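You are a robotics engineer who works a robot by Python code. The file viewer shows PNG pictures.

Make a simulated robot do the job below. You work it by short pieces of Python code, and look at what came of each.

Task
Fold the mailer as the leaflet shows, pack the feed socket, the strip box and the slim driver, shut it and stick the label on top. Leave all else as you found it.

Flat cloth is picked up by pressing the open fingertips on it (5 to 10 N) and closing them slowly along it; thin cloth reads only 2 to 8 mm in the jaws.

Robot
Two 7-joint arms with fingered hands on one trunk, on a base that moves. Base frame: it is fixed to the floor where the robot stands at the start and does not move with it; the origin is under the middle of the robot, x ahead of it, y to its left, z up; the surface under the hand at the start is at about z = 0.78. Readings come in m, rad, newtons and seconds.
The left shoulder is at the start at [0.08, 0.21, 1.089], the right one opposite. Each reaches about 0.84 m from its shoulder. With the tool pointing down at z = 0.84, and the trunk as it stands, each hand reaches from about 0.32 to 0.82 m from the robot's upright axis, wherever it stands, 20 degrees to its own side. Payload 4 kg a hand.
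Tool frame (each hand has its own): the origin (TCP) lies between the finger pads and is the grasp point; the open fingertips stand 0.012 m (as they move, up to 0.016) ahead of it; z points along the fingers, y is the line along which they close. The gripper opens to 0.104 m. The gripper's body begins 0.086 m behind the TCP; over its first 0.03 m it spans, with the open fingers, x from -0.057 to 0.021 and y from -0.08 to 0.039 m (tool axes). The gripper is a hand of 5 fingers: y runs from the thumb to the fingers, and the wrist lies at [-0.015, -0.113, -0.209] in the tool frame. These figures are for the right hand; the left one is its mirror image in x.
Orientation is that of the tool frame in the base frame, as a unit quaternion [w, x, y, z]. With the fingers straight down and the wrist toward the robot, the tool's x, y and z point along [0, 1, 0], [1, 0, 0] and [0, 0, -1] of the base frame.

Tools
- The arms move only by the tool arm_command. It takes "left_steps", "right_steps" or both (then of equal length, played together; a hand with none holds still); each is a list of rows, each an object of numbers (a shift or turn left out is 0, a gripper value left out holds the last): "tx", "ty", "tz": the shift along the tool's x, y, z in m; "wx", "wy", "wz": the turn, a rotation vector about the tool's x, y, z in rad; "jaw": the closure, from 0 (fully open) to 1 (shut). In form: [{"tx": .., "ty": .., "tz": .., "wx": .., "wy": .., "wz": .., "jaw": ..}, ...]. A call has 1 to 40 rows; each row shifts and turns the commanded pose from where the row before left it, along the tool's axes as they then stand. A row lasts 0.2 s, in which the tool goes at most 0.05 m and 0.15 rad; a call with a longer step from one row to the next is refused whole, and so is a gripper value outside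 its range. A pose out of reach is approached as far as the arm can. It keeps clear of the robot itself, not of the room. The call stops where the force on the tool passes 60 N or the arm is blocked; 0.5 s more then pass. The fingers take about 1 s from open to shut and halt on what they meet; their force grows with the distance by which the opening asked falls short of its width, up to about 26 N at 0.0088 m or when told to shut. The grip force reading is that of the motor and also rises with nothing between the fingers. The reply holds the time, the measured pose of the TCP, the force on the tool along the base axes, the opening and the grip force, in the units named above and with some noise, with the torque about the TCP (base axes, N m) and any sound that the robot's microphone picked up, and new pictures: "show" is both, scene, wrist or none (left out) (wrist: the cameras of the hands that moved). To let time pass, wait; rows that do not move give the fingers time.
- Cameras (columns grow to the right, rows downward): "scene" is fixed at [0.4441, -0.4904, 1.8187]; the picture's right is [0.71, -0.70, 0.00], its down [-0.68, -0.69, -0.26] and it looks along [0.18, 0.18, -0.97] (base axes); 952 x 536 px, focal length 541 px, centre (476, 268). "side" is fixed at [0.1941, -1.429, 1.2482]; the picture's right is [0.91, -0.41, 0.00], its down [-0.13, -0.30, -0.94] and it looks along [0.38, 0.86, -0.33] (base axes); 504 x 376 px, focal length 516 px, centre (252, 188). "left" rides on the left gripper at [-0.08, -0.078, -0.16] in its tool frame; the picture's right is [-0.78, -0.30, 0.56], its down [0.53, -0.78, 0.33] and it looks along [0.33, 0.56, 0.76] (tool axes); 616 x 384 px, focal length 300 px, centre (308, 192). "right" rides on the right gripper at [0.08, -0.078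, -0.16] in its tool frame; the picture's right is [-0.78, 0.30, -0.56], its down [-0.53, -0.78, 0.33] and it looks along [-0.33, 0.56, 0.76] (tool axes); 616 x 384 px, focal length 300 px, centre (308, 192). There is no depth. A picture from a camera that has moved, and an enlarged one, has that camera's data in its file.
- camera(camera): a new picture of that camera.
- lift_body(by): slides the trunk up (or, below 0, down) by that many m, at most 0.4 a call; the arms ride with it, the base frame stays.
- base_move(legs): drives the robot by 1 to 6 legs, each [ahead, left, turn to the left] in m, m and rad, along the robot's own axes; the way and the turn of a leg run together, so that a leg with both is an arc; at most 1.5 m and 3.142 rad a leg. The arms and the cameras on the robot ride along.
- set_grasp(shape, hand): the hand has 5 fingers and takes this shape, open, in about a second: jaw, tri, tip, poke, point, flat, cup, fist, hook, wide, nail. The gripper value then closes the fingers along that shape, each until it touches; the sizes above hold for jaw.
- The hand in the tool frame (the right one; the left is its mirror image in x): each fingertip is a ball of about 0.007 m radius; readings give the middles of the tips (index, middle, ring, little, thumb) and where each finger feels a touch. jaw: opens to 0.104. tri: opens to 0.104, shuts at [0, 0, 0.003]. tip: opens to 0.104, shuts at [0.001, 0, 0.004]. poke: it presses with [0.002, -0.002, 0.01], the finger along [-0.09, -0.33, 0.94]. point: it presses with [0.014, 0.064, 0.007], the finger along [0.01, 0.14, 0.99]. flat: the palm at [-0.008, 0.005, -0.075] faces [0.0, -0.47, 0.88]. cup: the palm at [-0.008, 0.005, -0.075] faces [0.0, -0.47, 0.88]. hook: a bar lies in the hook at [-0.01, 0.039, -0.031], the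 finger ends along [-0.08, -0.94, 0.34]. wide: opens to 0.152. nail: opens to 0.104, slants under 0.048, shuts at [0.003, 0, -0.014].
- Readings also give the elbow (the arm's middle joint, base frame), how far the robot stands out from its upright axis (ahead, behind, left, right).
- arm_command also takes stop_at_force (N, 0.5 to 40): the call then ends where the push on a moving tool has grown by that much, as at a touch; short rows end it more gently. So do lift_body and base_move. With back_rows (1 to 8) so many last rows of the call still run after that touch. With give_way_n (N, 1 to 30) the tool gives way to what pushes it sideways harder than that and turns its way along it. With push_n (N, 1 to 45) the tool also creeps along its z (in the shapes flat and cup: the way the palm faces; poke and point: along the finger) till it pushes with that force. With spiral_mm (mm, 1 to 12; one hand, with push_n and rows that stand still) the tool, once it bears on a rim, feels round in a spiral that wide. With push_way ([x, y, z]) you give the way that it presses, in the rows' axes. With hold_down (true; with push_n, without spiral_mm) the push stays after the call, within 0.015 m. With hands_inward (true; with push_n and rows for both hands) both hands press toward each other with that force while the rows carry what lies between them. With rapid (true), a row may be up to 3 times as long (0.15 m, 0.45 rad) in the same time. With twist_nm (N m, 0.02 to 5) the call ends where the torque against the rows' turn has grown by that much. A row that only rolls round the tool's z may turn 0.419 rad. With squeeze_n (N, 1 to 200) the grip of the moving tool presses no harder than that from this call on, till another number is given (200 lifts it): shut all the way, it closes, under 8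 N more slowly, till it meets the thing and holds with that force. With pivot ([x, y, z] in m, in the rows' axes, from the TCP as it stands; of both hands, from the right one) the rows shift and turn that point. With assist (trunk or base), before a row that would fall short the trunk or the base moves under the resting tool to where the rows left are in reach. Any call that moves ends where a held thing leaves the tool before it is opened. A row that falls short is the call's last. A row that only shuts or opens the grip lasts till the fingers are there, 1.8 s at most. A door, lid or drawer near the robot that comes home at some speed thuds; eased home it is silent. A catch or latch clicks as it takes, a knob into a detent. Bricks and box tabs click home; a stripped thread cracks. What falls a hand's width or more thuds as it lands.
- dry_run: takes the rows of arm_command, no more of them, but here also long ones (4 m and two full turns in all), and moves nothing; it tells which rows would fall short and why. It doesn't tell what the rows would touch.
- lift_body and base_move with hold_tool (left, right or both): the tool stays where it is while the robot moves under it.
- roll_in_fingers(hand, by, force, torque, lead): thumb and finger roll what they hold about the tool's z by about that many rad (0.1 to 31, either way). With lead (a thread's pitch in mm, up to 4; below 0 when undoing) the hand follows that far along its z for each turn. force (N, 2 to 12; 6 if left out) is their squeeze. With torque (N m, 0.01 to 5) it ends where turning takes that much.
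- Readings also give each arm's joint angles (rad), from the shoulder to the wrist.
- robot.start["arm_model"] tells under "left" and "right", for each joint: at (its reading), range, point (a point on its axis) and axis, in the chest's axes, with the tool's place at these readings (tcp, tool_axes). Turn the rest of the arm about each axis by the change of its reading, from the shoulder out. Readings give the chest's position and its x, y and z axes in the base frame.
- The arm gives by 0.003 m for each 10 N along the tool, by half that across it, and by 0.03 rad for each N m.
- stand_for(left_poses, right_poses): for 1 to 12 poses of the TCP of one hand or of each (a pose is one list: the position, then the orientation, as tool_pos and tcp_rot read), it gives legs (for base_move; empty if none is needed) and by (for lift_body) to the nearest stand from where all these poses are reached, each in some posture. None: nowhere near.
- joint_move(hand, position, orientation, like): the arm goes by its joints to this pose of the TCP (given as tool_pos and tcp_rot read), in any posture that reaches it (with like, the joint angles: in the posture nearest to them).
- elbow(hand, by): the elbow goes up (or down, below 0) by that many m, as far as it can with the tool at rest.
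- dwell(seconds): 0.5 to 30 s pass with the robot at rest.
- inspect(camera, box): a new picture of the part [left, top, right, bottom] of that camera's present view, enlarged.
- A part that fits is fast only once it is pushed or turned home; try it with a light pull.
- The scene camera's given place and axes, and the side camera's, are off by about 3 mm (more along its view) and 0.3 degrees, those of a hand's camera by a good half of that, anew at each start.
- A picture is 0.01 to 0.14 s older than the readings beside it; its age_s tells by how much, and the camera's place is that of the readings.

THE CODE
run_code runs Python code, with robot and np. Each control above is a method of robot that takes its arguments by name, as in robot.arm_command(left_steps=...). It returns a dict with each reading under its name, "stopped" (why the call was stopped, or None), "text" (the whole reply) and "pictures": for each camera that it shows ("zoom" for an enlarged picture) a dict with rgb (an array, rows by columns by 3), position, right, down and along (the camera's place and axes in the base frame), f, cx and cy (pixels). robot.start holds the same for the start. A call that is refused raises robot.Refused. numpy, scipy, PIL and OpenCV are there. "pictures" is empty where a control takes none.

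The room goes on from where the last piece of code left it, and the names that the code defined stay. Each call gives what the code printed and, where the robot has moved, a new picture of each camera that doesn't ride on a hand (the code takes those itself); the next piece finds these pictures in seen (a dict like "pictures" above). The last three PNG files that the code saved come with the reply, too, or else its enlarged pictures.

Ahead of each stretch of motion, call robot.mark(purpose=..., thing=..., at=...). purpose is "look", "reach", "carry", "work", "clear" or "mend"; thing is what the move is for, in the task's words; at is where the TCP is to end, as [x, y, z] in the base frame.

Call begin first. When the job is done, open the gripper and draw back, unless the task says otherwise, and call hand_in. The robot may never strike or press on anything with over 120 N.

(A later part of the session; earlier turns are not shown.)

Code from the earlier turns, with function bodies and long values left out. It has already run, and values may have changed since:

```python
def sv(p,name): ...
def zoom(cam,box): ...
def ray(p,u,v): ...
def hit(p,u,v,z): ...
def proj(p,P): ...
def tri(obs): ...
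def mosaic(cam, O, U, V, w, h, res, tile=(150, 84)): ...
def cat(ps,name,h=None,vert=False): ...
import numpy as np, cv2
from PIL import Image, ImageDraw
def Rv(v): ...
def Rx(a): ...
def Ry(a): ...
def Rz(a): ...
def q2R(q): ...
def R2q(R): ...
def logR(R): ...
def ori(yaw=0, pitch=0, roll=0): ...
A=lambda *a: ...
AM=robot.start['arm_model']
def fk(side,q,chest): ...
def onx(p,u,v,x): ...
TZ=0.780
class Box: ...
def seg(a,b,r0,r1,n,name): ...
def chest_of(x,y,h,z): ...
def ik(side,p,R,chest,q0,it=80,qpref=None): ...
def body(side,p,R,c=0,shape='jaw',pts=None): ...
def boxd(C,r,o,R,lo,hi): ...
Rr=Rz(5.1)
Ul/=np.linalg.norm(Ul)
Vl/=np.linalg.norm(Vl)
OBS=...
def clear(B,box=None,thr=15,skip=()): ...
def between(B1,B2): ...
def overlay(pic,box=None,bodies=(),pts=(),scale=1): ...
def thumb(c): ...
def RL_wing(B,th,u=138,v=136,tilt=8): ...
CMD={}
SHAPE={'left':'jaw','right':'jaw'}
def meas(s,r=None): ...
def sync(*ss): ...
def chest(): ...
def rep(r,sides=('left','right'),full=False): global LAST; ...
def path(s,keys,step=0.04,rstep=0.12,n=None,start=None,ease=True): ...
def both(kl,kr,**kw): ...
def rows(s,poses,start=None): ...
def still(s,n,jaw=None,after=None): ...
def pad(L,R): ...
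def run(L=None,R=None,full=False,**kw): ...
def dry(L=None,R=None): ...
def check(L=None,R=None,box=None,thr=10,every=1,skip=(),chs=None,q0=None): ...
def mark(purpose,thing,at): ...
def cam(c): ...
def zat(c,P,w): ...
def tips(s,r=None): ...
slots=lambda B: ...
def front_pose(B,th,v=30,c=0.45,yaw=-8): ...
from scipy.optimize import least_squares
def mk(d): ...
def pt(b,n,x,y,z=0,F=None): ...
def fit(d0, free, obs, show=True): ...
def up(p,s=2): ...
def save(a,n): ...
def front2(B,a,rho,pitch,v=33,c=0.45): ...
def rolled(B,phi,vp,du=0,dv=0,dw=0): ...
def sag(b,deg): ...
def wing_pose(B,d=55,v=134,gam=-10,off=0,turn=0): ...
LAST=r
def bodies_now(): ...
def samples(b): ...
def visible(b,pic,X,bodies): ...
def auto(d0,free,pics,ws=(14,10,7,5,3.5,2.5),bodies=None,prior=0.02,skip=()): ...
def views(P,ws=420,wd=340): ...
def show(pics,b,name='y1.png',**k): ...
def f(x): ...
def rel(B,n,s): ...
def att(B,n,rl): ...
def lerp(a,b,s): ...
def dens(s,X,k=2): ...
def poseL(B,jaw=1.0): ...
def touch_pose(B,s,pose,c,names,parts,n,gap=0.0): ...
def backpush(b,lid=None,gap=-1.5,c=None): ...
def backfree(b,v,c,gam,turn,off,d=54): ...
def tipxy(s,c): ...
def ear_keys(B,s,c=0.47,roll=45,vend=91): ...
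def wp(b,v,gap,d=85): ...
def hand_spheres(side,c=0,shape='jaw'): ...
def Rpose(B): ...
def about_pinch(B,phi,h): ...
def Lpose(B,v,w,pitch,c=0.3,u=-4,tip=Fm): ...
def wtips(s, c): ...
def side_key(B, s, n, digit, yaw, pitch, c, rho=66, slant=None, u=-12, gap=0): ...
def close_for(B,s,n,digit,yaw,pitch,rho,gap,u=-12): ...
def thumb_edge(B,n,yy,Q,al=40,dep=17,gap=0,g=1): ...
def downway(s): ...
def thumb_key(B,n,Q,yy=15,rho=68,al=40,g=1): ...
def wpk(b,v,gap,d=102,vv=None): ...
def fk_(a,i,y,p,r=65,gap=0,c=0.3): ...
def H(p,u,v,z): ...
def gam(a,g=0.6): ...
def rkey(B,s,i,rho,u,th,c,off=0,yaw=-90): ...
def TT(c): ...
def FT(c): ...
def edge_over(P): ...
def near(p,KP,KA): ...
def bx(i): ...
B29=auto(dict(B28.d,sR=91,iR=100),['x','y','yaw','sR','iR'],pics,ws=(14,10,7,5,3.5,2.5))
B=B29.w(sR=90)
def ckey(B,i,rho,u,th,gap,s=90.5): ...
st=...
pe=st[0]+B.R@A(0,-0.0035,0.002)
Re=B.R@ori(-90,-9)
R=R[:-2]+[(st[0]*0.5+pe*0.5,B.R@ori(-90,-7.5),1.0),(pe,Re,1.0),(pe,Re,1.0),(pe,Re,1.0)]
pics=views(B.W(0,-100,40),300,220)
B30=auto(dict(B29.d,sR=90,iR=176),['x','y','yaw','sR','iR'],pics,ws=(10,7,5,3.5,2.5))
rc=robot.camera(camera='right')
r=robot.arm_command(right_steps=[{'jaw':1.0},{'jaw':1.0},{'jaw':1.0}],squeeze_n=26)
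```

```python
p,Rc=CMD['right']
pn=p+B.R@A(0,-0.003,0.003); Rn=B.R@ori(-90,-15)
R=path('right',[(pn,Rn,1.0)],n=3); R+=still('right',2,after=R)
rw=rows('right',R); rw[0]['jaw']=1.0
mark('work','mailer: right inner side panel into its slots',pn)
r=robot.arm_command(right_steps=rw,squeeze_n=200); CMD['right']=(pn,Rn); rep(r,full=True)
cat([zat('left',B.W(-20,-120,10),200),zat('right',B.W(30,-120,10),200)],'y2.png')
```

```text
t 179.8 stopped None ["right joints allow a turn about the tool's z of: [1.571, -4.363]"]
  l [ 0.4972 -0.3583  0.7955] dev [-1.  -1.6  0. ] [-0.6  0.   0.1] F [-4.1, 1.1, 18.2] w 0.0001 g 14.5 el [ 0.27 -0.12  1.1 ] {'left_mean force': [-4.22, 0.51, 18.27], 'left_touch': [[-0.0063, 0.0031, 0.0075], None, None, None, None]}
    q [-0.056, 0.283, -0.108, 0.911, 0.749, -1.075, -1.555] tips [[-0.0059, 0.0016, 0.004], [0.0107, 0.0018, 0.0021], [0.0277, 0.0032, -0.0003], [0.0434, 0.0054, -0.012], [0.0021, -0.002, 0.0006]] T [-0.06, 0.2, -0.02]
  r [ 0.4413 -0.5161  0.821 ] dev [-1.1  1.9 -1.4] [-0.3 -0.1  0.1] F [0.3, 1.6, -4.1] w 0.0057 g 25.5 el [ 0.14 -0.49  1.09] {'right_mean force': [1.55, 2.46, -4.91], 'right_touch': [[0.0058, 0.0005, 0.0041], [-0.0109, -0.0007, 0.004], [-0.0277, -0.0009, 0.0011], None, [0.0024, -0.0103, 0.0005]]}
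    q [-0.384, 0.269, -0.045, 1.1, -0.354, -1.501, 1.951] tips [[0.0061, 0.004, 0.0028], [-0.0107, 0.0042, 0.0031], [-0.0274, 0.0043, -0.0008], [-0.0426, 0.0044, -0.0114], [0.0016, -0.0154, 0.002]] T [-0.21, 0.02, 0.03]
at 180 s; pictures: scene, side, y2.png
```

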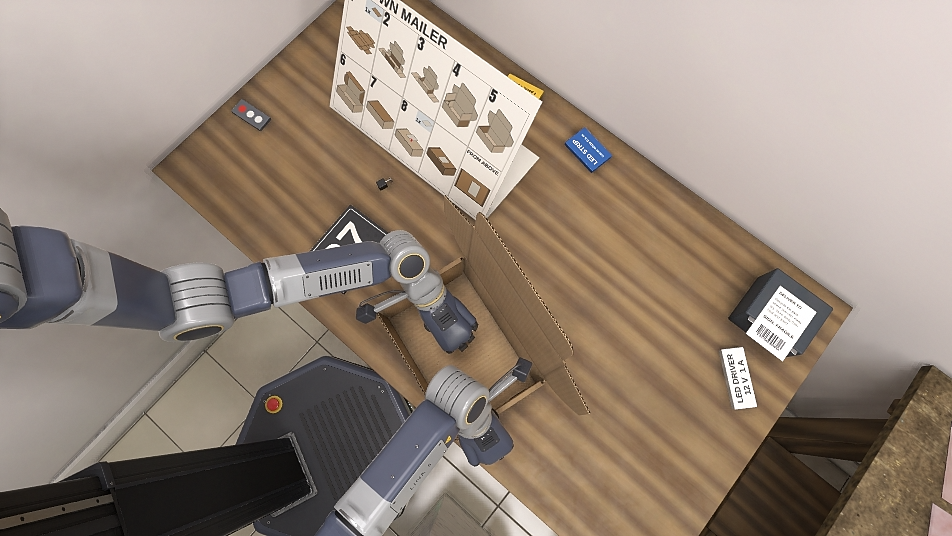

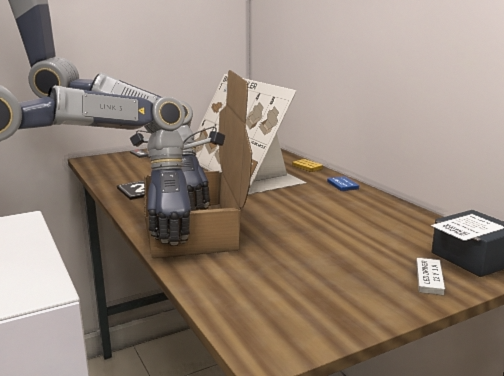

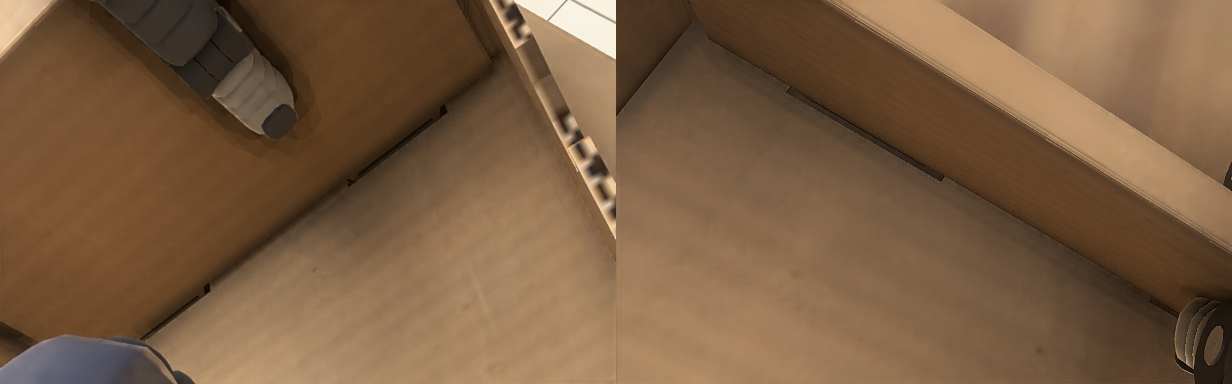

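```python
p,Rc=CMD['right']
pn=p+B.R@A(0,0.002,-0.006); Rn=B.R@ori(-90,-3)
R=path('right',[(pn,Rn,1.0)],n=3); R+=still('right',1,after=R)
p2=pn+A(0,0,0.003)
R+=[(p2,Rn,0.78)]*3
mark('work','mailer: right inner side panel into its slots',p2)
r=run(None,R,full=True)
cat([zat('left',B.W(-20,-120,10),200),zat('right',B.W(30,-120,10),200)],'y2.png')
```

```text
t 182.4 stopped None ["right joints allow a turn about the tool's z of: [1.222, -4.538]", 'heard: click, click, click, click']
  l [ 0.4992 -0.3572  0.7935] dev [ 1.  -0.5 -2. ] [-0.6  0.   0.1] F [-3.7, 0.2, 18.2] w 0.0001 g 15.1 el [ 0.27 -0.12  1.1 ] {'left_mean force': [-4.07, 0.46, 18.28], 'left_touch': [[-0.006, 0.0033, 0.0088], None, None, None, None]}
    q [-0.056, 0.284, -0.108, 0.909, 0.749, -1.075, -1.555] tips [[-0.0059, 0.0016, 0.004], [0.0107, 0.0018, 0.0021], [0.0277, 0.0032, -0.0003], [0.0434, 0.0054, -0.012], [0.0021, -0.002, 0.0006]] T [-0.05, 0.15, -0.04]
  r [ 0.4441 -0.5163  0.82  ] dev [ 1.3 -0.3  0.6] [ 0.1 -0.1 -0.2] F [0.2, 0.4, 0.5] w 0.0333 g 0.1 el [ 0.16 -0.48  1.1 ] {'right_mean force': [-0.08, -0.21, 0.08]}
    q [-0.466, 0.353, -0.108, 0.935, -0.483, -1.578, 2.112] tips [[0.0069, 0.0242, 0.0038], [-0.0111, 0.0229, 0.0043], [-0.0269, 0.0235, -0.0006], [-0.0414, 0.0256, -0.0118], [0.0003, -0.0258, 0.0025]] T [0.0, 0.0, 0.04]
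at 182 s; pictures: scene, side, y2.png
```

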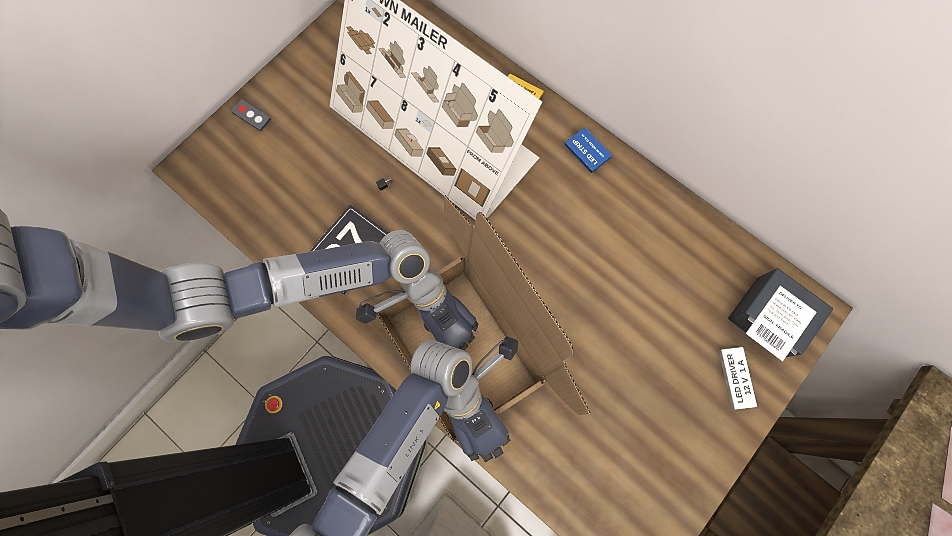

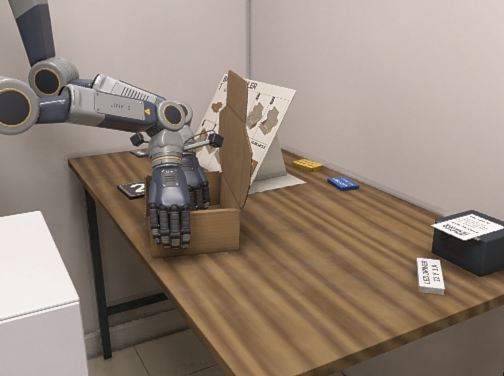

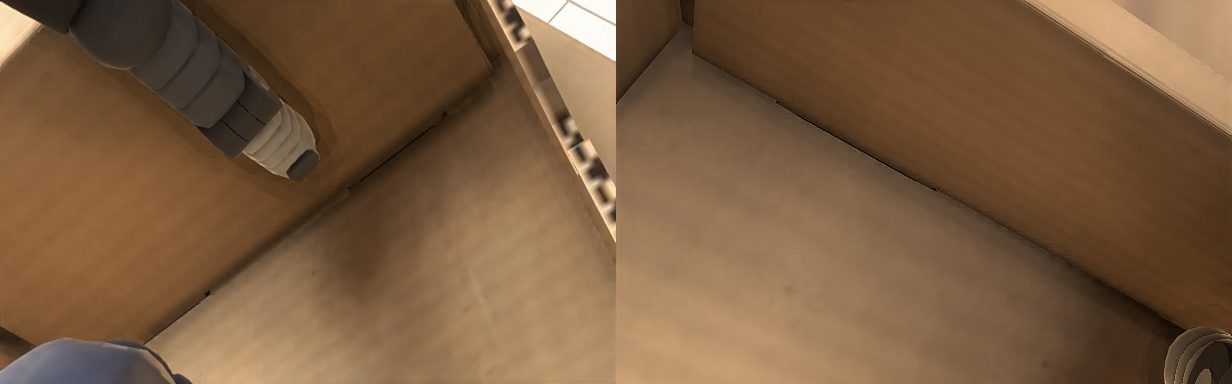

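```python
zs=zat('scene',A(0.625,-0.035,0.79),80); zb=zat('scene',A(0.975,-0.278,0.79),160); zd=zat('scene',A(0.88,-0.78,0.80),260)
sb=zat('side',A(0.975,-0.278,0.79),84); sd=zat('side',A(0.88,-0.78,0.80),130)
cat([np.hstack([zs['rgb'],zb['rgb']]),np.hstack([zd['rgb'],np.pad(np.hstack([sb['rgb'],sd['rgb']])[:,:952],((0,160),(0,0),(0,0)))])],'y1.png',vert=True)
lf=mosaic('scene',A(0.7111,-0.2376,0.783)-0.425*Ul+0.303*Vl,Ul,-Vl,0.425,0.303,0.0003)
save(lf,'y2.png')
ps=cam('scene')
save(overlay(ps,pts=[A(0.0709,-0.2753,z) for z in(0,0.1,0.2,0.3,0.4)],scale=2)[500:,:1100],'y3.png')
```

```text
at 182 s; pictures: y1.png, y2.png, y3.png
```

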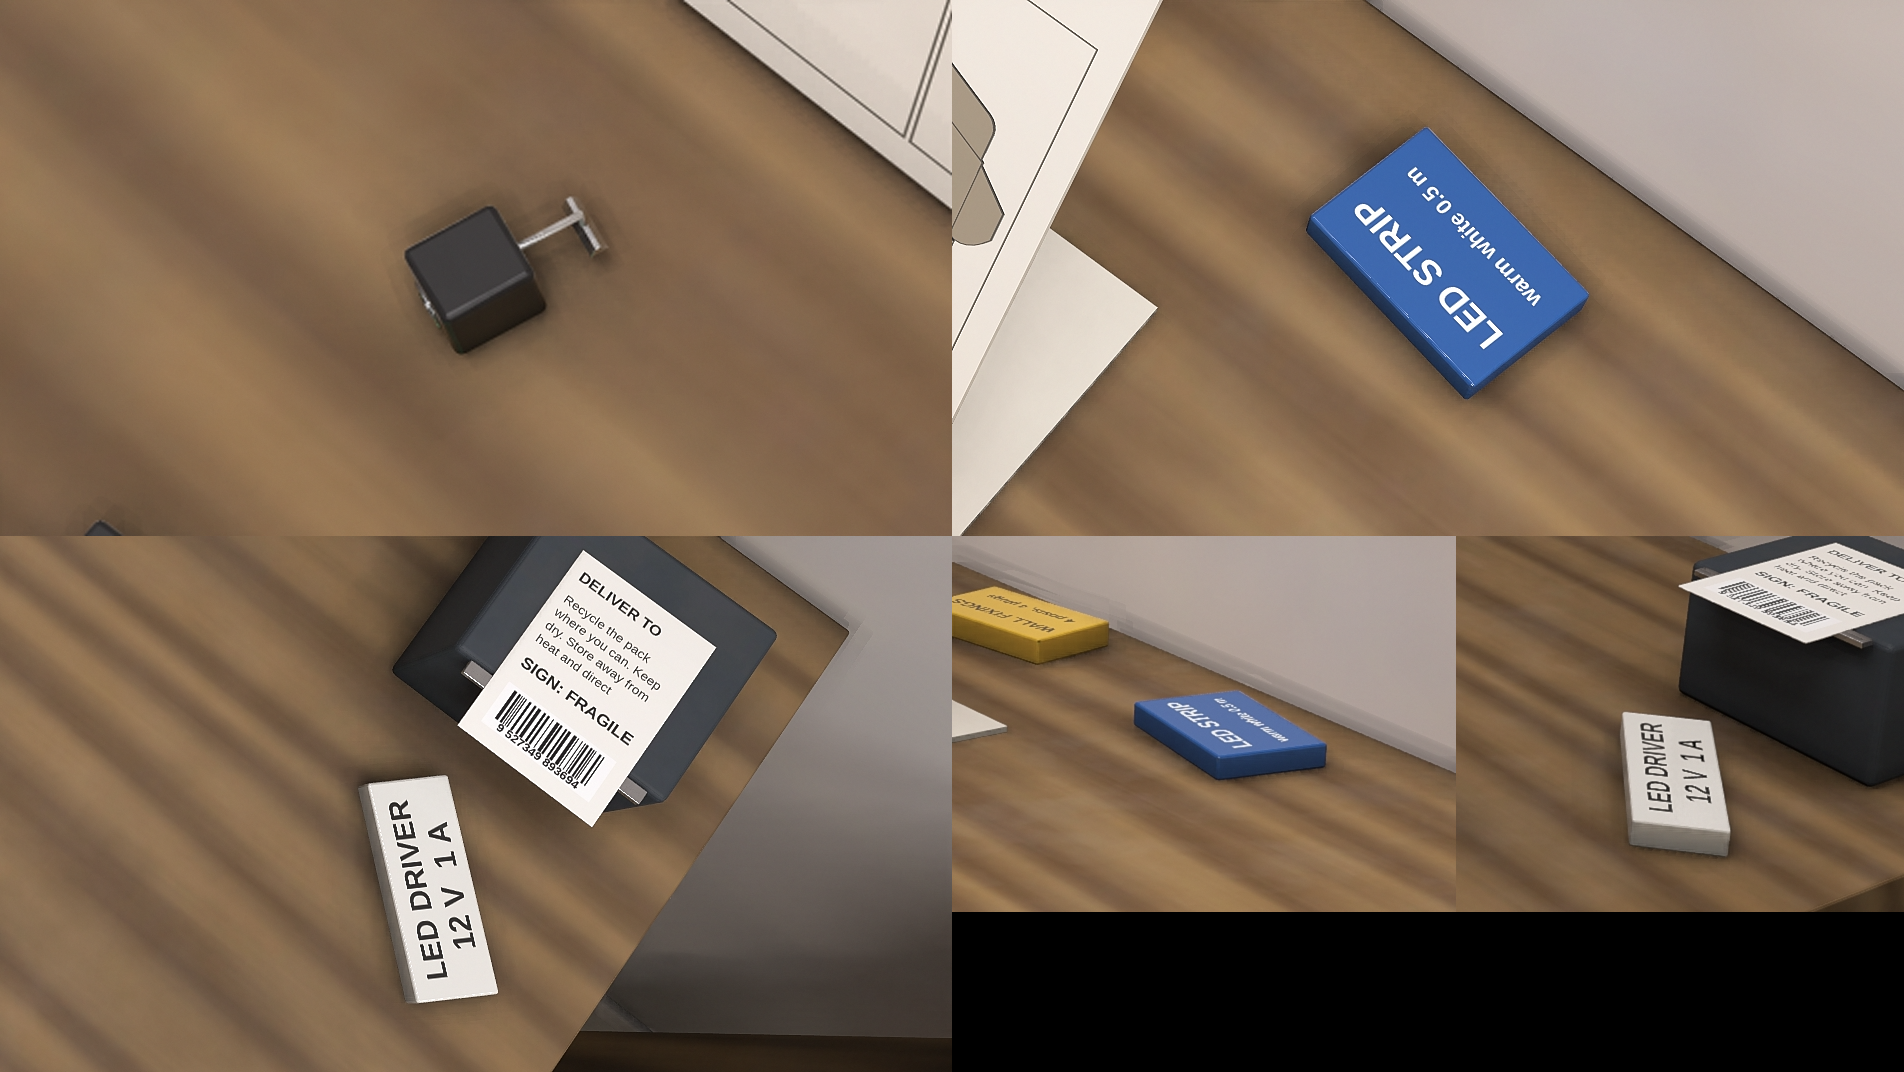

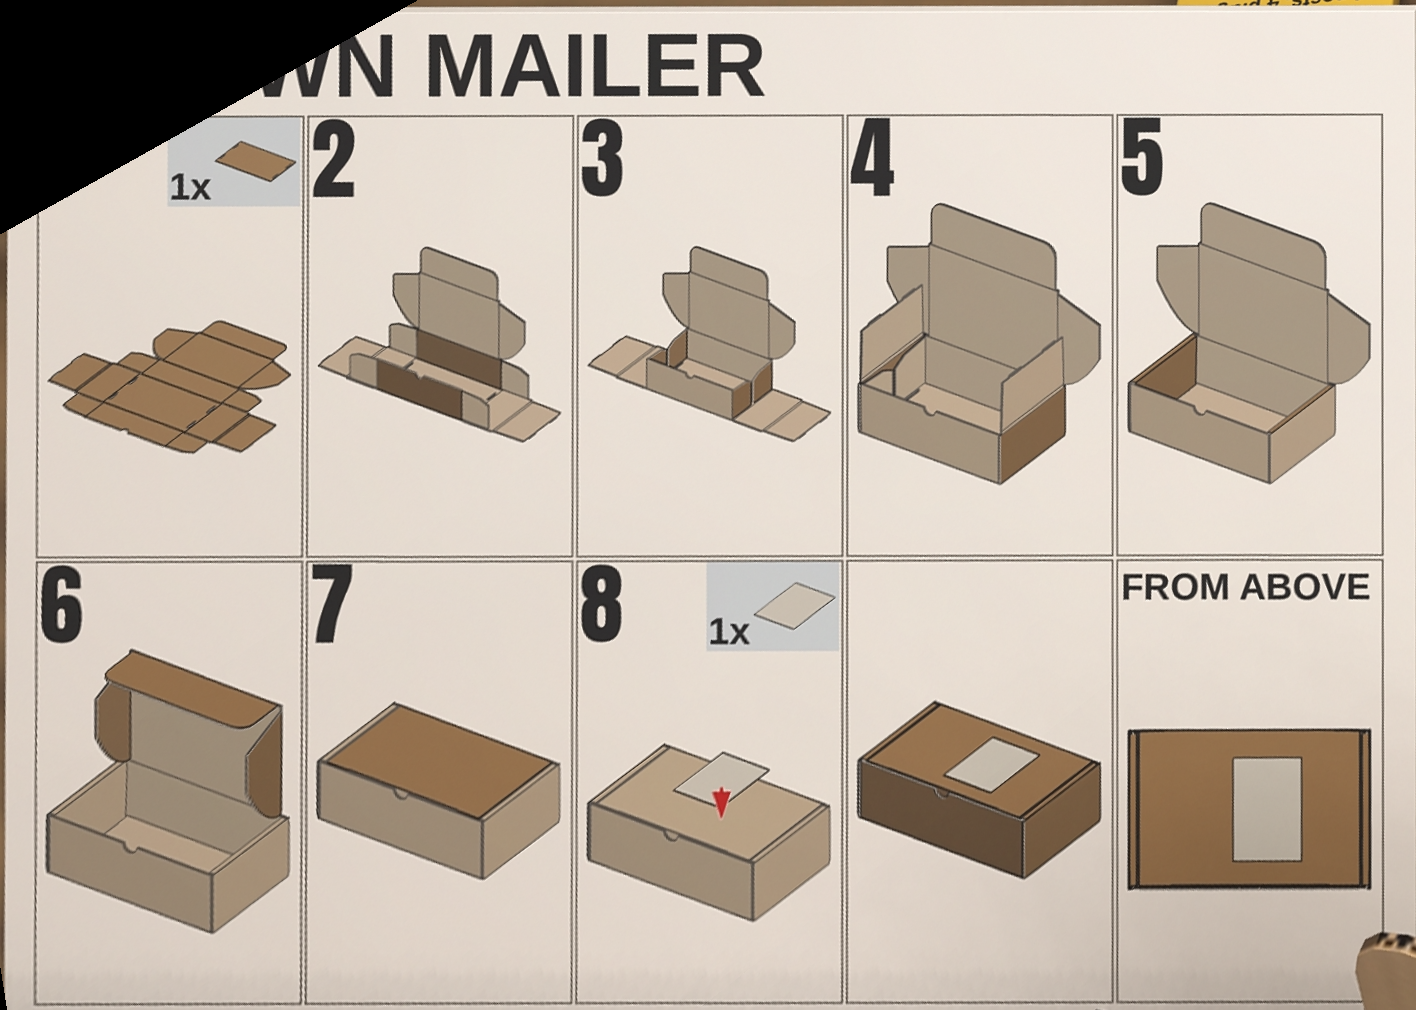

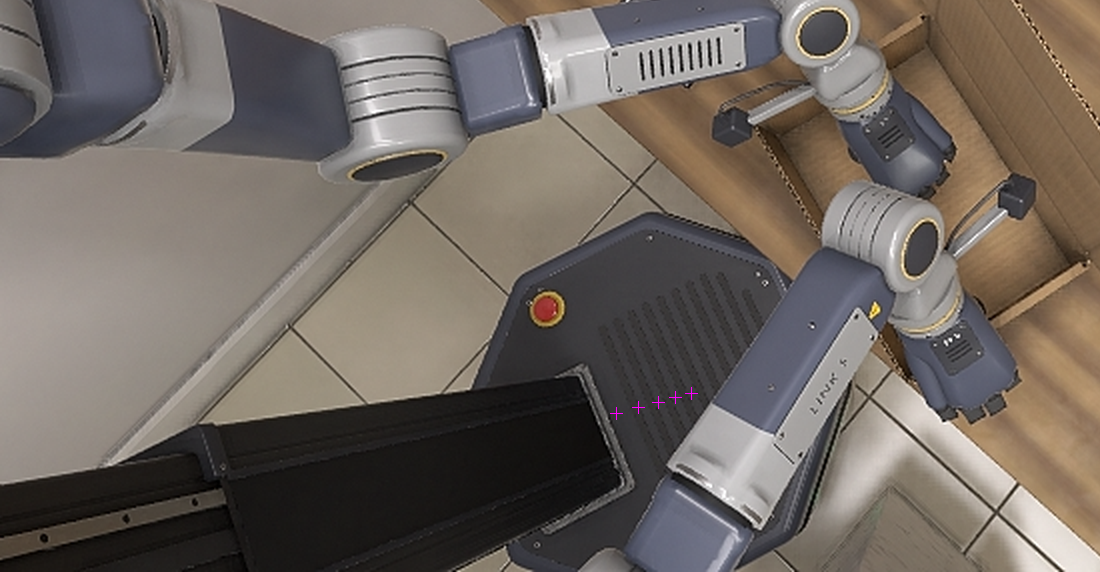

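```python
def fitbox(x0,obs):
    def corner(x,sx,sy,sz): return A(x[0],x[1],TZ)+Rz(x[2])@A(sx*x[3]/2,sy*x[4]/2,sz*x[5])
    def res(x): return np.concatenate([(proj(p,corner(x,*s))-A(u,v))/p['f']*((corner(x,*s)-p['position'])@p['along'])*1000 for p,s,u,v in obs])
    r=least_squares(res,x0,x_scale=[.001,.001,1,.001,.001,.001]); print(r.x.round(4),np.linalg.norm(r.fun.reshape(-1,2),axis=1).round(1)); return r.x
SO=fitbox([0.625,-0.035,-18,0.018,0.018,0.018],[(zs,(-1,1,1),403,252),(zs,(1,1,1),491,204),(zs,(1,-1,1),537,272),(zs,(-1,-1,1),447,319),(zs,(-1,-1,0),461,355),(zs,(1,-1,0),548,310)])
print('pin',H(zs,587,225,0.79).round(4))
ST=fitbox([0.975,-0.278,-5,0.06,0.088,0.015],[(zb,(-1,1,1),1310-952,216),(zb,(1,1,1),1428-952,126),(zb,(1,-1,1),1590-952,293),(zb,(-1,-1,1),1472-952,387),(zb,(-1,-1,0),1466-952,400),(zb,(-1,1,0),1305-952,231)])
ST2=fitbox([0.975,-0.278,-5,0.06,0.088,0.015],[(sb,(-1,1,1),1134-952,702-536),(sb,(1,1,1),1241-952,689-536),(sb,(1,-1,1),1327-952,744-536),(sb,(-1,-1,1),1219-952,757-536),(sb,(-1,-1,0),1219-952,781-536),(sb,(1,-1,0),1326-952,767-536),(sb,(-1,1,0),1134-952,724-536)])
DR=fitbox([0.83,-0.79,53,0.11,0.043,0.015],[(zd,(1,1,1),368,784-536),(zd,(1,-1,1),448,775-536),(zd,(-1,-1,1),498,993-536),(zd,(-1,1,1),416,1003-536),(zd,(1,1,0),358,787-536),(zd,(-1,1,0),406,1003-536)])
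DR2=fitbox([0.83,-0.79,53,0.11,0.043,0.015],[(sd,(1,1,1),1622-1456,712-536),(sd,(1,-1,1),1712-1456,720-536),(sd,(-1,-1,1),1731-1456,832-536),(sd,(-1,1,1),1631-1456,822-536),(sd,(-1,1,0),1628-1456,846-536),(sd,(-1,-1,0),1728-1456,857-536)])
for nm,a,b in[('FL',(458,725-536),(1679-1456,585-536)),('FR',(592,827-536),(1811-1456,643-536)),('BL',(583,550-536),(1836-1456,543-536))]:
    print(nm,tri([(zd,*a),(sd,*b)]))
q=np.array(LAST['right_joint angles']); pts=fk('right',q,chest())[2]; print(np.linalg.norm(np.diff(pts,axis=0),axis=1), pts[1]-chest()[1], np.linalg.norm(pts[3]-pts[1]), np.linalg.norm(pts[5]-pts[3]))
```

```text
[  0.6237  -0.0347 -13.3568   0.0172   0.015    0.0155] [0.2 0.2 0.5 0.3 0.2 0.3]
pin [ 0.6438 -0.0414  0.79  ]
[ 0.9835 -0.2796 -5.3356  0.0559  0.0842  0.0108] [0.1 0.2 0.1 0.1 0.1 0.1]
[ 0.9858 -0.279  -5.5457  0.0556  0.0848  0.0114] [0.6 0.9 0.5 0.2 0.7 0.3 0.1]
[ 8.348e-01 -7.924e-01  5.139e+01  1.097e-01  4.200e-02  1.150e-02] [0.1 0.3 0.3 0.2 0.2 0.2]
[ 8.34800e-01 -7.91400e-01  5.12585e+01  1.12100e-01  4.25000e-02
  1.25000e-02] [0.5 0.5 0.5 0.5 0.4 0.4]
FL (array([ 0.88086758, -0.73401162,  0.85594304]), [array([ 0.5, -0.1]), array([-0.2,  0.2])])
FR (array([ 0.88888428, -0.81074146,  0.85502283]), [array([ 2.6, -0.5]), array([-2.1,  0.9])])
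BL (array([ 0.9949293 , -0.72377016,  0.85570197]), [array([ 1. , -0.3]), array([-0.6,  0.4])])
[0.07000008 0.09000444 0.21092069 0.09805995 0.20393584 0.07000094] [ 0.00984169 -0.22341763  0.00027131] 0.30064332572384705 0.30060313996707183
at 182 s; pictures: none, as the robot has not moved
```

```python
print('sheet corner',H(zb,1157-952,307,0.781).round(3))
pics=views(B.W(0,0,150),420,330)
B31=auto(dict(B30.d,sR=90,iR=179,lid=0,tuck=0,wR=0),['x','y','yaw','front','back','lid','tuck','wL','wR'],pics,ws=(7,5,3.5,2.5))
show(pics,B31)
zz=zat('side',A(0.85,-0.22,0.9),150)
def obsdraw(p,names):
    im=Image.fromarray(up(p,2)); d=ImageDraw.Draw(im)
    import itertools
    for k in names:
        o,Rk,lo,hi=OBS[k]; cs=[np.array(c) for c in itertools.product(*zip(lo,hi))]
        for a in cs:
            for b in cs:
                if (a!=b).sum()==1: d.line([tuple(proj(p,o+Rk@a)*2),tuple(proj(p,o+Rk@b)*2)],fill=(255,0,0))
    return np.asarray(im)
save(obsdraw(zz,['leaf','leafback']),'y2.png')
```

```text
sheet corner [ 0.9   -0.219  0.781]
{'x': 0.5017, 'y': -0.3935, 'yaw': -12.5, 'front': 87.0, 'back': 87.1, 'eBL': 91.3, 'eFL': 94.0, 'eBR': 91.5, 'eFR': 88.4, 'sL': 90, 'z': 0, 'rol': 0, 'pitch': 0, 'iL': 179, 'wL': 2.3, 'sR': 90, 'iR': 179, 'lid': -1.9, 'tuck': 1.1, 'wR': -0.7} inl 0.93 n 413
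at 182 s; pictures: y1.png, y2.png
```

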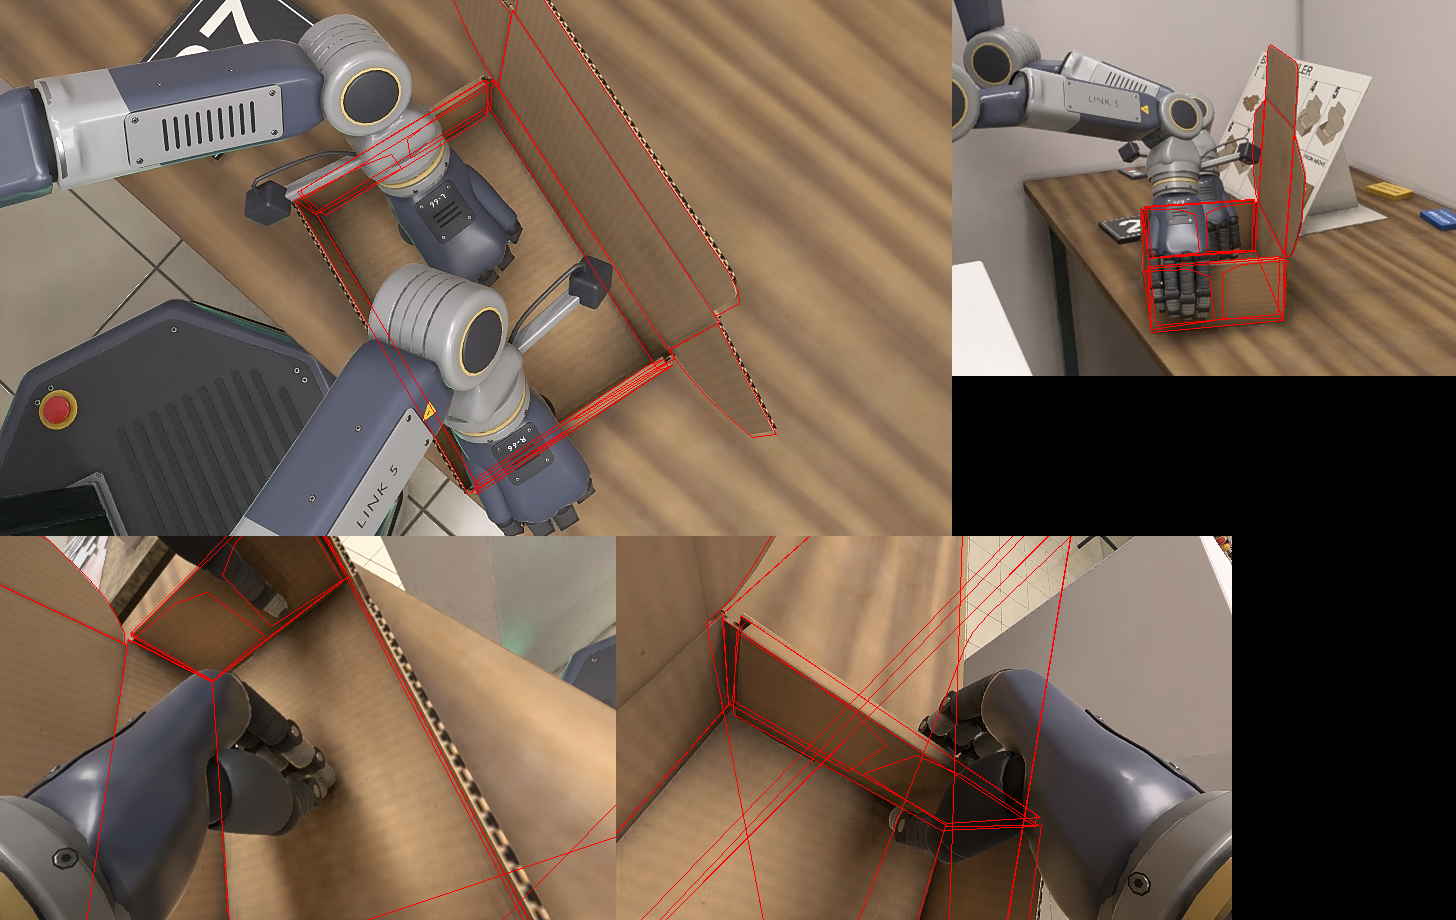

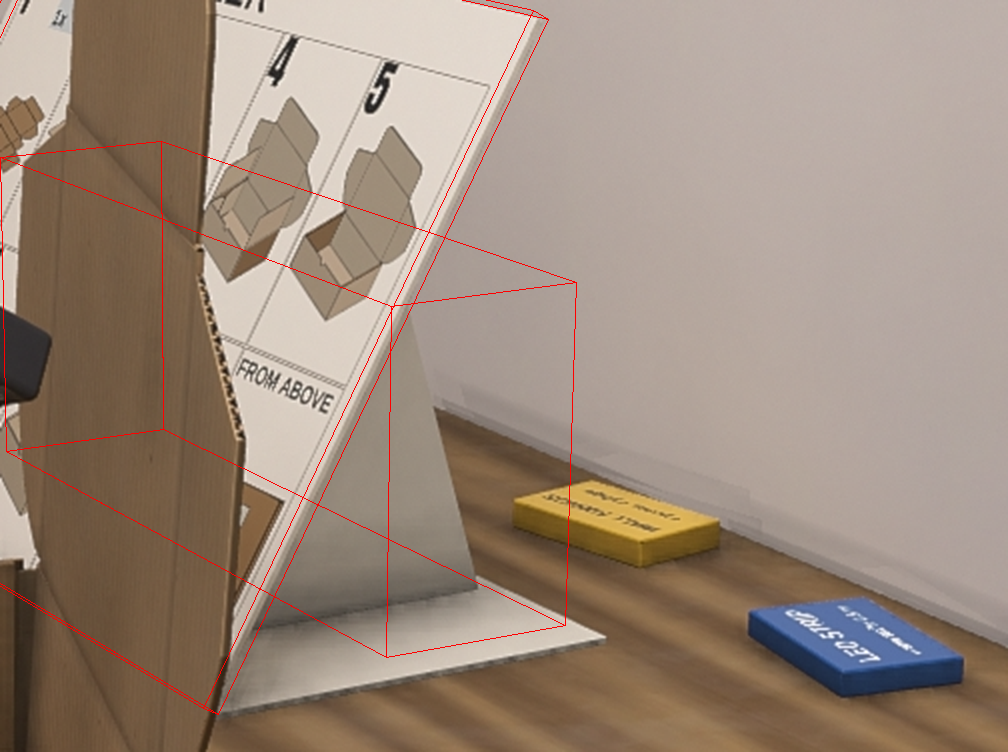

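```python
OBS['leafback']=(A(0.7111,-0.2376,0.78),Rr,(0.05,0.075,0),(0.18,0.36,0.15))
OBS['sheet']=(A(0.7111,-0.2376,0.78),Rr,(0,0,0),(0.19,0.425,0.004))
OBS['disp']=(A(0.905,-0.71,0.78),Rr,(0,-0.13,0),(0.13,0,0.075))
def stand(x,y,h,z): return (Rz(h),A(x,y,z))
def raise_elbow(side,q,p,R,chs,by):
    q,e,pts=ik(side,p,R,chs,q,it=60); z0=pts[3][2]; rg=np.array(AM[side]['range'])
    for k in range(200):
        pp,RR,pts,axs=fk(side,q,chs)
        if (pts[3][2]-z0-by)*np.sign(by)>=0: break
        J=np.vstack([np.cross(axs,pp-pts).T,0.3*axs.T]); n=np.linalg.svd(J)[2][-1]
        dz=fk(side,q+0.01*n,chs)[2][3][2]-pts[3][2]
        if abs(dz)<2e-6: break
        q2=q+0.03*n*np.sign(dz*by)
        if (q2<rg[:,0]+0.03).any() or (q2>rg[:,1]-0.03).any(): break
        q=ik(side,p,R,chs,q2,it=5)[0]
    return q
def minclear(Bd,box,skip=('table',),parts=None):
    c=clear(Bd,box,200,skip); c={k:v for k,v in c.items() if parts is None or k.split('-')[0] in parts}
    return sorted(c.items(),key=lambda t:t[1])[:3]
Bc=B31
pS=A(0.9845,-0.279,0.7935)+Rz(-5.4)@A(0,0.0,0); RS=ori(-5.4,0)
SHAPE['right']='jaw'
for (x,y,h) in[(0.28,-0.22,15),(0.31,-0.22,20),(0.31,-0.18,30),(0.33,-0.22,30),(0.33,-0.25,10)]:
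  for z in(1.33,1.39,1.44):
    chs=stand(x,y,h,z); q,e,pts=ik('right',pS,RS,chs,A(-0.6,-0.1,0.1,0.9,0,-0.3,0),it=150)
    if e>0.002: print(x,y,h,z,'no',round(e,3)); continue
    out=[]
    for by in(0,0.04,0.08):
        q2=raise_elbow('right',q,pS,RS,chs,by) if by else q; pts=fk('right',q2,chs)[2]
        out.append((pts[3].round(2).tolist(),minclear(body('right',pS,RS,0.3,'jaw',pts),Bc,parts=('fore','upper','wrist','cam'))[:2]))
    print(x,y,h,z,'d',round(np.linalg.norm(pts[5]-pts[1]),3),q2.round(2)); [print('    ',o) for o in out]
SHAPE['right']='wide'
```

```text
0.28 -0.22 15 1.33 d 0.578 [-0.23  1.04  2.    0.42 -1.93 -0.28  0.27]
     ([0.59, -0.32, 1.11], [('fore-tuck', -43), ('upper-tuck', -11)])
     ([0.61, -0.27, 1.15], [('fore-tuck', -7), ('upper-tuck', 4)])
     ([0.63, -0.26, 1.19], [('fore-leaf', 13), ('wrist-leaf', 19)])
0.28 -0.22 15 1.39 no 0.126
0.28 -0.22 15 1.44 no 0.259
0.31 -0.22 20 1.33 d 0.54 [-0.39  0.92  1.74  0.78 -1.   -0.39 -0.24]
     ([0.58, -0.31, 1.07], [('fore-tuck', -33), ('fore-lid', -21)])
     ([0.59, -0.24, 1.11], [('fore-leaf', 9), ('fore-tuck', 10)])
     ([0.62, -0.21, 1.15], [('fore-leaf', 6), ('wrist-leaf', 19)])
0.31 -0.22 20 1.39 d 0.579 [-0.13  0.95  2.2   0.42 -2.26 -0.12  0.45]
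     ([0.61, -0.31, 1.14], [('fore-tuck', -33), ('upper-tuck', -15)])
     ([0.63, -0.26, 1.19], [('fore-leaf', 13), ('wrist-leaf', 19)])
     ([0.67, -0.26, 1.22], [('fore-leaf', 13), ('wrist-leaf', 19)])
0.31 -0.22 20 1.44 no 0.121
0.31 -0.18 30 1.33 d 0.51 [-0.23  0.87  1.78  0.99 -0.56 -0.49 -0.71]
     ([0.58, -0.24, 1.06], [('fore-wL', -9), ('fore-leaf', 8)])
     ([0.61, -0.18, 1.1], [('fore-leaf', 0), ('wrist-leaf', 19)])
     ([0.64, -0.15, 1.14], [('fore-leaf', -4), ('wrist-leaf', 19)])
0.31 -0.18 30 1.39 d 0.55 [-0.03  0.89  2.01  0.7  -0.58 -0.25 -1.01]
     ([0.6, -0.24, 1.13], [('fore-leaf', 9), ('fore-tuck', 13)])
     ([0.64, -0.19, 1.17], [('fore-leaf', 2), ('wrist-leaf', 19)])
     ([0.68, -0.18, 1.21], [('fore-leaf', 1), ('wrist-leaf', 19)])
0.31 -0.18 30 1.44 d 0.586 [ 0.26  0.83  2.38  0.31  0.84 -0.01 -2.96]
     ([0.64, -0.25, 1.2], [('fore-leaf', 11), ('wrist-leaf', 19)])
     ([0.69, -0.24, 1.24], [('fore-leaf', 10), ('wrist-leaf', 19)])
     ([0.7, -0.25, 1.25], [('fore-leaf', 11), ('wrist-leaf', 19)])
0.33 -0.22 30 1.33 d 0.499 [-0.4   0.82  1.76  1.05 -0.61 -0.49 -0.51]
     ([0.57, -0.29, 1.05], [('fore-lid', -27), ('fore-tuck', -26)])
     ([0.59, -0.21, 1.09], [('fore-leaf', 4), ('wrist-leaf', 19)])
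     ([0.62, -0.17, 1.13], [('fore-leaf', 0), ('wrist-leaf', 19)])
0.33 -0.22 30 1.39 d 0.541 [-0.22  0.84  1.93  0.77 -0.64 -0.25 -0.71]
     ([0.59, -0.28, 1.11], [('fore-tuck', -26), ('upper-tuck', -4)])
     ([0.62, -0.22, 1.16], [('fore-leaf', 6), ('wrist-leaf', 19)])
     ([0.66, -0.2, 1.2], [('fore-leaf', 3), ('wrist-leaf', 19)])
0.33 -0.22 30 1.44 d 0.578 [ 0.06  0.84  2.3   0.43  1.08 -0.03 -2.97]
     ([0.63, -0.28, 1.18], [('fore-tuck', 12), ('fore-leaf', 15)])
     ([0.67, -0.24, 1.22], [('fore-leaf', 10), ('wrist-leaf', 19)])
     ([0.7, -0.25, 1.25], [('fore-leaf', 11), ('wrist-leaf', 19)])
0.33 -0.25 10 1.33 d 0.562 [-0.55  0.97  1.75  0.59 -1.5  -0.35  0.23]
     ([0.59, -0.36, 1.08], [('fore-tuck', -40), ('upper-tuck', -22)])
     ([0.6, -0.29, 1.12], [('fore-tuck', -29), ('upper-tuck', -7)])
     ([0.62, -0.26, 1.16], [('fore-tuck', 5), ('fore-leaf', 13)])
0.33 -0.25 10 1.39 d 0.599 [-0.19  0.84  0.35  0.05 -1.08 -0.39  1.07]
     ([0.64, -0.36, 1.18], [('upper-tuck', 5), ('fore-tuck', 8)])
     ([0.64, -0.36, 1.18], [('upper-tuck', 5), ('fore-tuck', 8)])
     ([0.64, -0.36, 1.18], [('upper-tuck', 5), ('fore-tuck', 8)])
0.33 -0.25 10 1.44 no 0.217
at 182 s; pictures: none, as the robot has not moved
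```

```python
def swivel(side,q,p,R,chs,deg):
    # turn the elbow outward about the shoulder-wrist line, to deg from hanging
    def ang(q):
        pts=fk(side,q,chs)[2]; a=pts[5]-pts[1]; a/=np.linalg.norm(a); e=pts[3]-pts[1]; e-=a*(e@a); dn=A(0,0,-1)+a*a[2]; dn/=np.linalg.norm(dn)
        out=np.cross(dn,a)*(1 if side=='right' else -1); return np.degrees(np.arctan2(e@out,e@dn))
    q=ik(side,p,R,chs,q,it=100)[0]; rg=np.array(AM[side]['range'])
    for k in range(300):
        a0=ang(q)
        if abs(a0-deg)<1.5: break
        pp,RR,pts,axs=fk(side,q,chs); J=np.vstack([np.cross(axs,pp-pts).T,0.3*axs.T]); n=np.linalg.svd(J)[2][-1]
        da=ang(q+0.01*n)-a0; q2=q+0.03*n*np.sign(da*(deg-a0))
        if (q2<rg[:,0]+0.03).any() or (q2>rg[:,1]-0.03).any(): break
        q=ik(side,p,R,chs,q2,it=5)[0]
    return q,ang(q)
SHAPE['right']='jaw'
pS=A(0.9845,-0.279,0.7935)+Rz(-5.4)@A(0,-0.004,0)
B6=Bc.w(tuck=70,wL=52,wR=52)
for (x,y,h,z) in[(0.28,-0.22,15,1.33),(0.31,-0.22,20,1.33),(0.31,-0.22,20,1.39),(0.33,-0.22,30,1.39),(0.33,-0.25,10,1.35),(0.25,-0.22,15,1.28)]:
    chs=stand(x,y,h,z); print(x,y,h,z)
    for dg in(0,40,75,100):
        q2,a=swivel('right',A(-0.6,-0.1,0.1,0.9,0,-0.3,0),pS,RS,chs,dg); pts=fk('right',q2,chs)[2]; Bd=body('right',pS,RS,0.3,'jaw',pts)
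        print('   ',round(a),q2.round(2),pts[3].round(2),minclear(Bd,Bc,parts=('fore','upper'))[:2],minclear(Bd,B6,parts=('fore','upper'))[:1])
print(minclear(Bd,Bc,parts=('wrist','cam','fing','palm')))
SHAPE['right']='wide'
```

```text
0.28 -0.22 15 1.33
    -1 [ 0.01  0.75  0.02  0.44 -0.38 -0.6   0.57] [ 0.59 -0.36  1.1 ] [('fore-tuck', -39), ('upper-tuck', -23)] [('upper-tuck', -12)]
    40 [ 0.21  0.81 -0.81  0.44  0.1  -0.62  0.83] [ 0.62 -0.41  1.11] [('upper-tuck', -50), ('fore-tuck', -43)] [('upper-tuck', 17)]
    75 [ 0.28  0.92 -1.46  0.43  0.52 -0.58  1.05] [ 0.65 -0.43  1.15] [('upper-tuck', -7), ('fore-tuck', 0)] [('fore-leaf', 26)]
    99 [ 0.27  1.01 -1.87  0.43  0.82 -0.52  1.19] [ 0.67 -0.42  1.18] [('fore-leaf', 26), ('upper-tuck', 26)] [('fore-leaf', 26)]
0.31 -0.22 20 1.33
    -1 [ 0.09  0.52  0.03  0.78 -0.32 -0.71  0.5 ] [ 0.58 -0.36  1.06] [('fore-tuck', -45), ('fore-lid', -32)] [('upper-tuck', -49)]
    39 [ 0.52  0.65 -0.98  0.78  0.04 -0.75  0.89] [ 0.62 -0.44  1.08] [('upper-tuck', -37), ('fore-tuck', -30)] [('upper-tuck', -4)]
    74 [ 0.61  0.86 -1.61  0.78  0.35 -0.71  1.23] [ 0.67 -0.47  1.14] [('upper-tuck', 5), ('fore-tuck', 25)] [('fore-leaf', 26)]
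    99 [ 0.56  1.03 -1.99  0.78  0.57 -0.63  1.47] [ 0.71 -0.46  1.18] [('fore-leaf', 26), ('upper-tuck', 52)] [('fore-leaf', 26)]
0.31 -0.22 20 1.39
    -1 [ 0.1   0.62  0.02  0.43 -0.46 -0.47  0.68] [ 0.61 -0.35  1.13] [('upper-tuck', -30), ('fore-tuck', -29)] [('fore-leaf', 26)]
    39 [ 0.32  0.68 -0.84  0.43 -0.05 -0.51  0.97] [ 0.63 -0.4   1.15] [('upper-tuck', -21), ('fore-tuck', -14)] [('fore-leaf', 26)]
    74 [ 0.4   0.79 -1.49  0.43  0.32 -0.49  1.24] [ 0.67 -0.42  1.18] [('fore-leaf', 26), ('upper-tuck', 27)] [('fore-leaf', 26)]
    99 [ 0.38  0.89 -1.91  0.43  0.58 -0.45  1.43] [ 0.69 -0.42  1.21] [('fore-leaf', 26), ('upper-tuck', 62)] [('fore-leaf', 26)]
0.33 -0.22 30 1.39
    -1 [ 0.3   0.38  0.05  0.78 -0.35 -0.56  0.51] [ 0.59 -0.34  1.1 ] [('fore-tuck', -42), ('upper-tuck', -19)] [('upper-tuck', -7)]
    39 [ 0.83  0.51 -1.09  0.78 -0.08 -0.62  0.98] [ 0.63 -0.42  1.12] [('upper-tuck', -34), ('fore-tuck', -27)] [('fore-leaf', 26)]
    75 [ 0.89  0.75 -1.73  0.78  0.16 -0.61  1.39] [ 0.69 -0.46  1.17] [('fore-leaf', 26), ('upper-tuck', 44)] [('fore-leaf', 26)]
    100 [ 0.82  0.9  -2.08  0.78  0.32 -0.57  1.68] [ 0.73 -0.45  1.21] [('fore-leaf', 26), ('upper-tuck', 93)] [('fore-leaf', 26)]
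0.33 -0.25 10 1.35
    -1 [-0.19  0.67  0.03  0.49 -0.48 -0.61  0.74] [ 0.6  -0.38  1.1 ] [('upper-tuck', -39), ('fore-tuck', -32)] [('upper-tuck', 0)]
    39 [ 0.05  0.74 -0.83  0.49 -0.02 -0.66  1.01] [ 0.63 -0.43  1.12] [('upper-tuck', -26), ('fore-tuck', -19)] [('fore-leaf', 26)]
    75 [ 0.13  0.87 -1.5   0.49  0.4  -0.63  1.26] [ 0.67 -0.45  1.16] [('upper-tuck', 22), ('fore-leaf', 26)] [('fore-leaf', 26)]
    100 [ 0.12  0.98 -1.91  0.49  0.69 -0.57  1.42] [ 0.7  -0.45  1.19] [('fore-leaf', 26), ('upper-tuck', 53)] [('fore-leaf', 26)]
0.25 -0.22 15 1.28
    -1 [ 0.03  0.84  0.01  0.45 -0.31 -0.7   0.5 ] [ 0.58 -0.35  1.07] [('fore-tuck', -45), ('fore-lid', -28)] [('upper-tuck', -45)]
    39 [ 0.21  0.9  -0.78  0.45  0.18 -0.71  0.73] [ 0.61 -0.41  1.08] [('upper-tuck', -47), ('fore-tuck', -40)] [('upper-tuck', -16)]
    74 [ 0.29  1.02 -1.42  0.45  0.62 -0.65  0.93] [ 0.63 -0.43  1.12] [('upper-tuck', -31), ('fore-tuck', -24)] [('fore-leaf', 26)]
    99 [ 0.28  1.11 -1.85  0.45  0.96 -0.58  1.05] [ 0.65 -0.43  1.15] [('upper-tuck', -1), ('fore-tuck', 6)] [('fore-leaf', 26)]
[('fing-wall', 15), ('wrist-leaf', 22), ('cam-leafback', 36)]
at 182 s; pictures: none, as the robot has not moved
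```

```python
B=B31
def tkey(B,lid,beta,rho,v,th,c,mode='mid'):
    b=B.w(lid=lid,tuck=beta); Rf,o=b.frames()['tuck']; R=B.R@ori(0,th)
    if mode=='mid': return (o+Rf@A(rho,v,-1.25)/1000,R,c)
    P=o+Rf@A(rho,v+6,-(2.5+6))/1000; return (P-R@FT(c),R,c)
pr0,Rr0=meas('right'); sync('right')
g0=tkey(B,-1.9,1,58,-62,0,0.72)
kr=[(pr0+A(0,0,0.04),Rr0,0.78),(B.W(-32,-130,135),B.R@ori(-82,-2),0.75),(B.W(-20,-105,270),B.R@ori(-40,5),0.72),(B.W(45,-70,368),B.R@ori(-5,3),0.72),(g0[0]+A(0,0,0.047),g0[1],0.72),g0]
R1=path('right',kr,step=0.04,rstep=0.14)
check(None,R1,B,thr=15)
TK=[(-1.9,1,0,1),(1,12,22,1),(3,28,40,1),(4,45,52,1),(4,62,60,1)]
k2=[tkey(B,l,b_,58,-62,th,c) for l,b_,th,c in TK[1:]]
TK3=[(4,78,62,0.85),(3,94,62,0.78),(2,109,62,0.76)]
k3=[tkey(B,l,b_,60,-62,th,c,'fing') for l,b_,th,c in TK3]
R2=path('right',k2+k3,start=(g0[0],g0[1],1.0),step=0.015,rstep=0.12)
KP=np.array([g0[0]]+[k[0] for k in k2+k3]); KA=np.array([t[:2] for t in TK+TK3],float)
def bx(i):
    l,t=near(R2[i][0],KP,KA); return B.w(lid=l,tuck=t)
check(None,R2,bx,thr=15)
print(minclear(bodies_now()[0],B.w(lid=2,tuck=109),parts=('wrist','fore','palm','cam')))
dry(None,R1+R2[1::2])
```

```text
n 18 hands (86, 'fing', 'thumb', 0) q {'l': [-0.05, 0.29, -0.11, 0.91, 0.74, -1.08, -1.55], 'r': [-0.33, 0.62, -0.08, 1.5, -0.14, -1.5, 0.28]}
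{'l thumb-table': '4@0[0-17]', 'l fing-table': '4@0[0-17]', 'l thumb-base': '2@0[0-17]', 'l fing-base': '2@0[0-17]', 'r thumb-eFR': '14@0[0-0]', 'r fing-eFR': '14@0[0-0]', 'r fing-sR': '13@0[0-1]', 'r thumb-pR': '7@0[0-1]', 'r thumb-iR': '6@0[0-1]'}
n 16 hands (74, 'cam', 'cam', 15) q {'l': [-0.05, 0.29, -0.11, 0.91, 0.74, -1.08, -1.55], 'r': [-0.47, -0.21, -0.16, 1.39, -2.33, -0.76, 2.36]}
{'l thumb-table': '4@0[0-15]', 'l fing-table': '4@0[0-15]', 'l thumb-base': '2@0[0-15]', 'l fing-base': '2@0[0-15]', 'r thumb-tuck': '-2@0[0-11]', 'r fing-tuck': '-2@10[0-15]', 'l wrist-tuck': '1@15[12-15]', 'l fore-tuck': '3@15[13-15]'}
[('wrist-tuck', 3), ('fore-tuck', 5), ('wrist-pL', 26)]
DRY every row is in reach
right fingertips at the last pose, as now bent (base frame): [[0.521, -0.455, 1.028], [0.517, -0.471, 1.027], [0.511, -0.486, 1.029], [0.498, -0.499, 1.037], [0.497, -0.456, 0.985]]
at 182 s; pictures: scene, side
```

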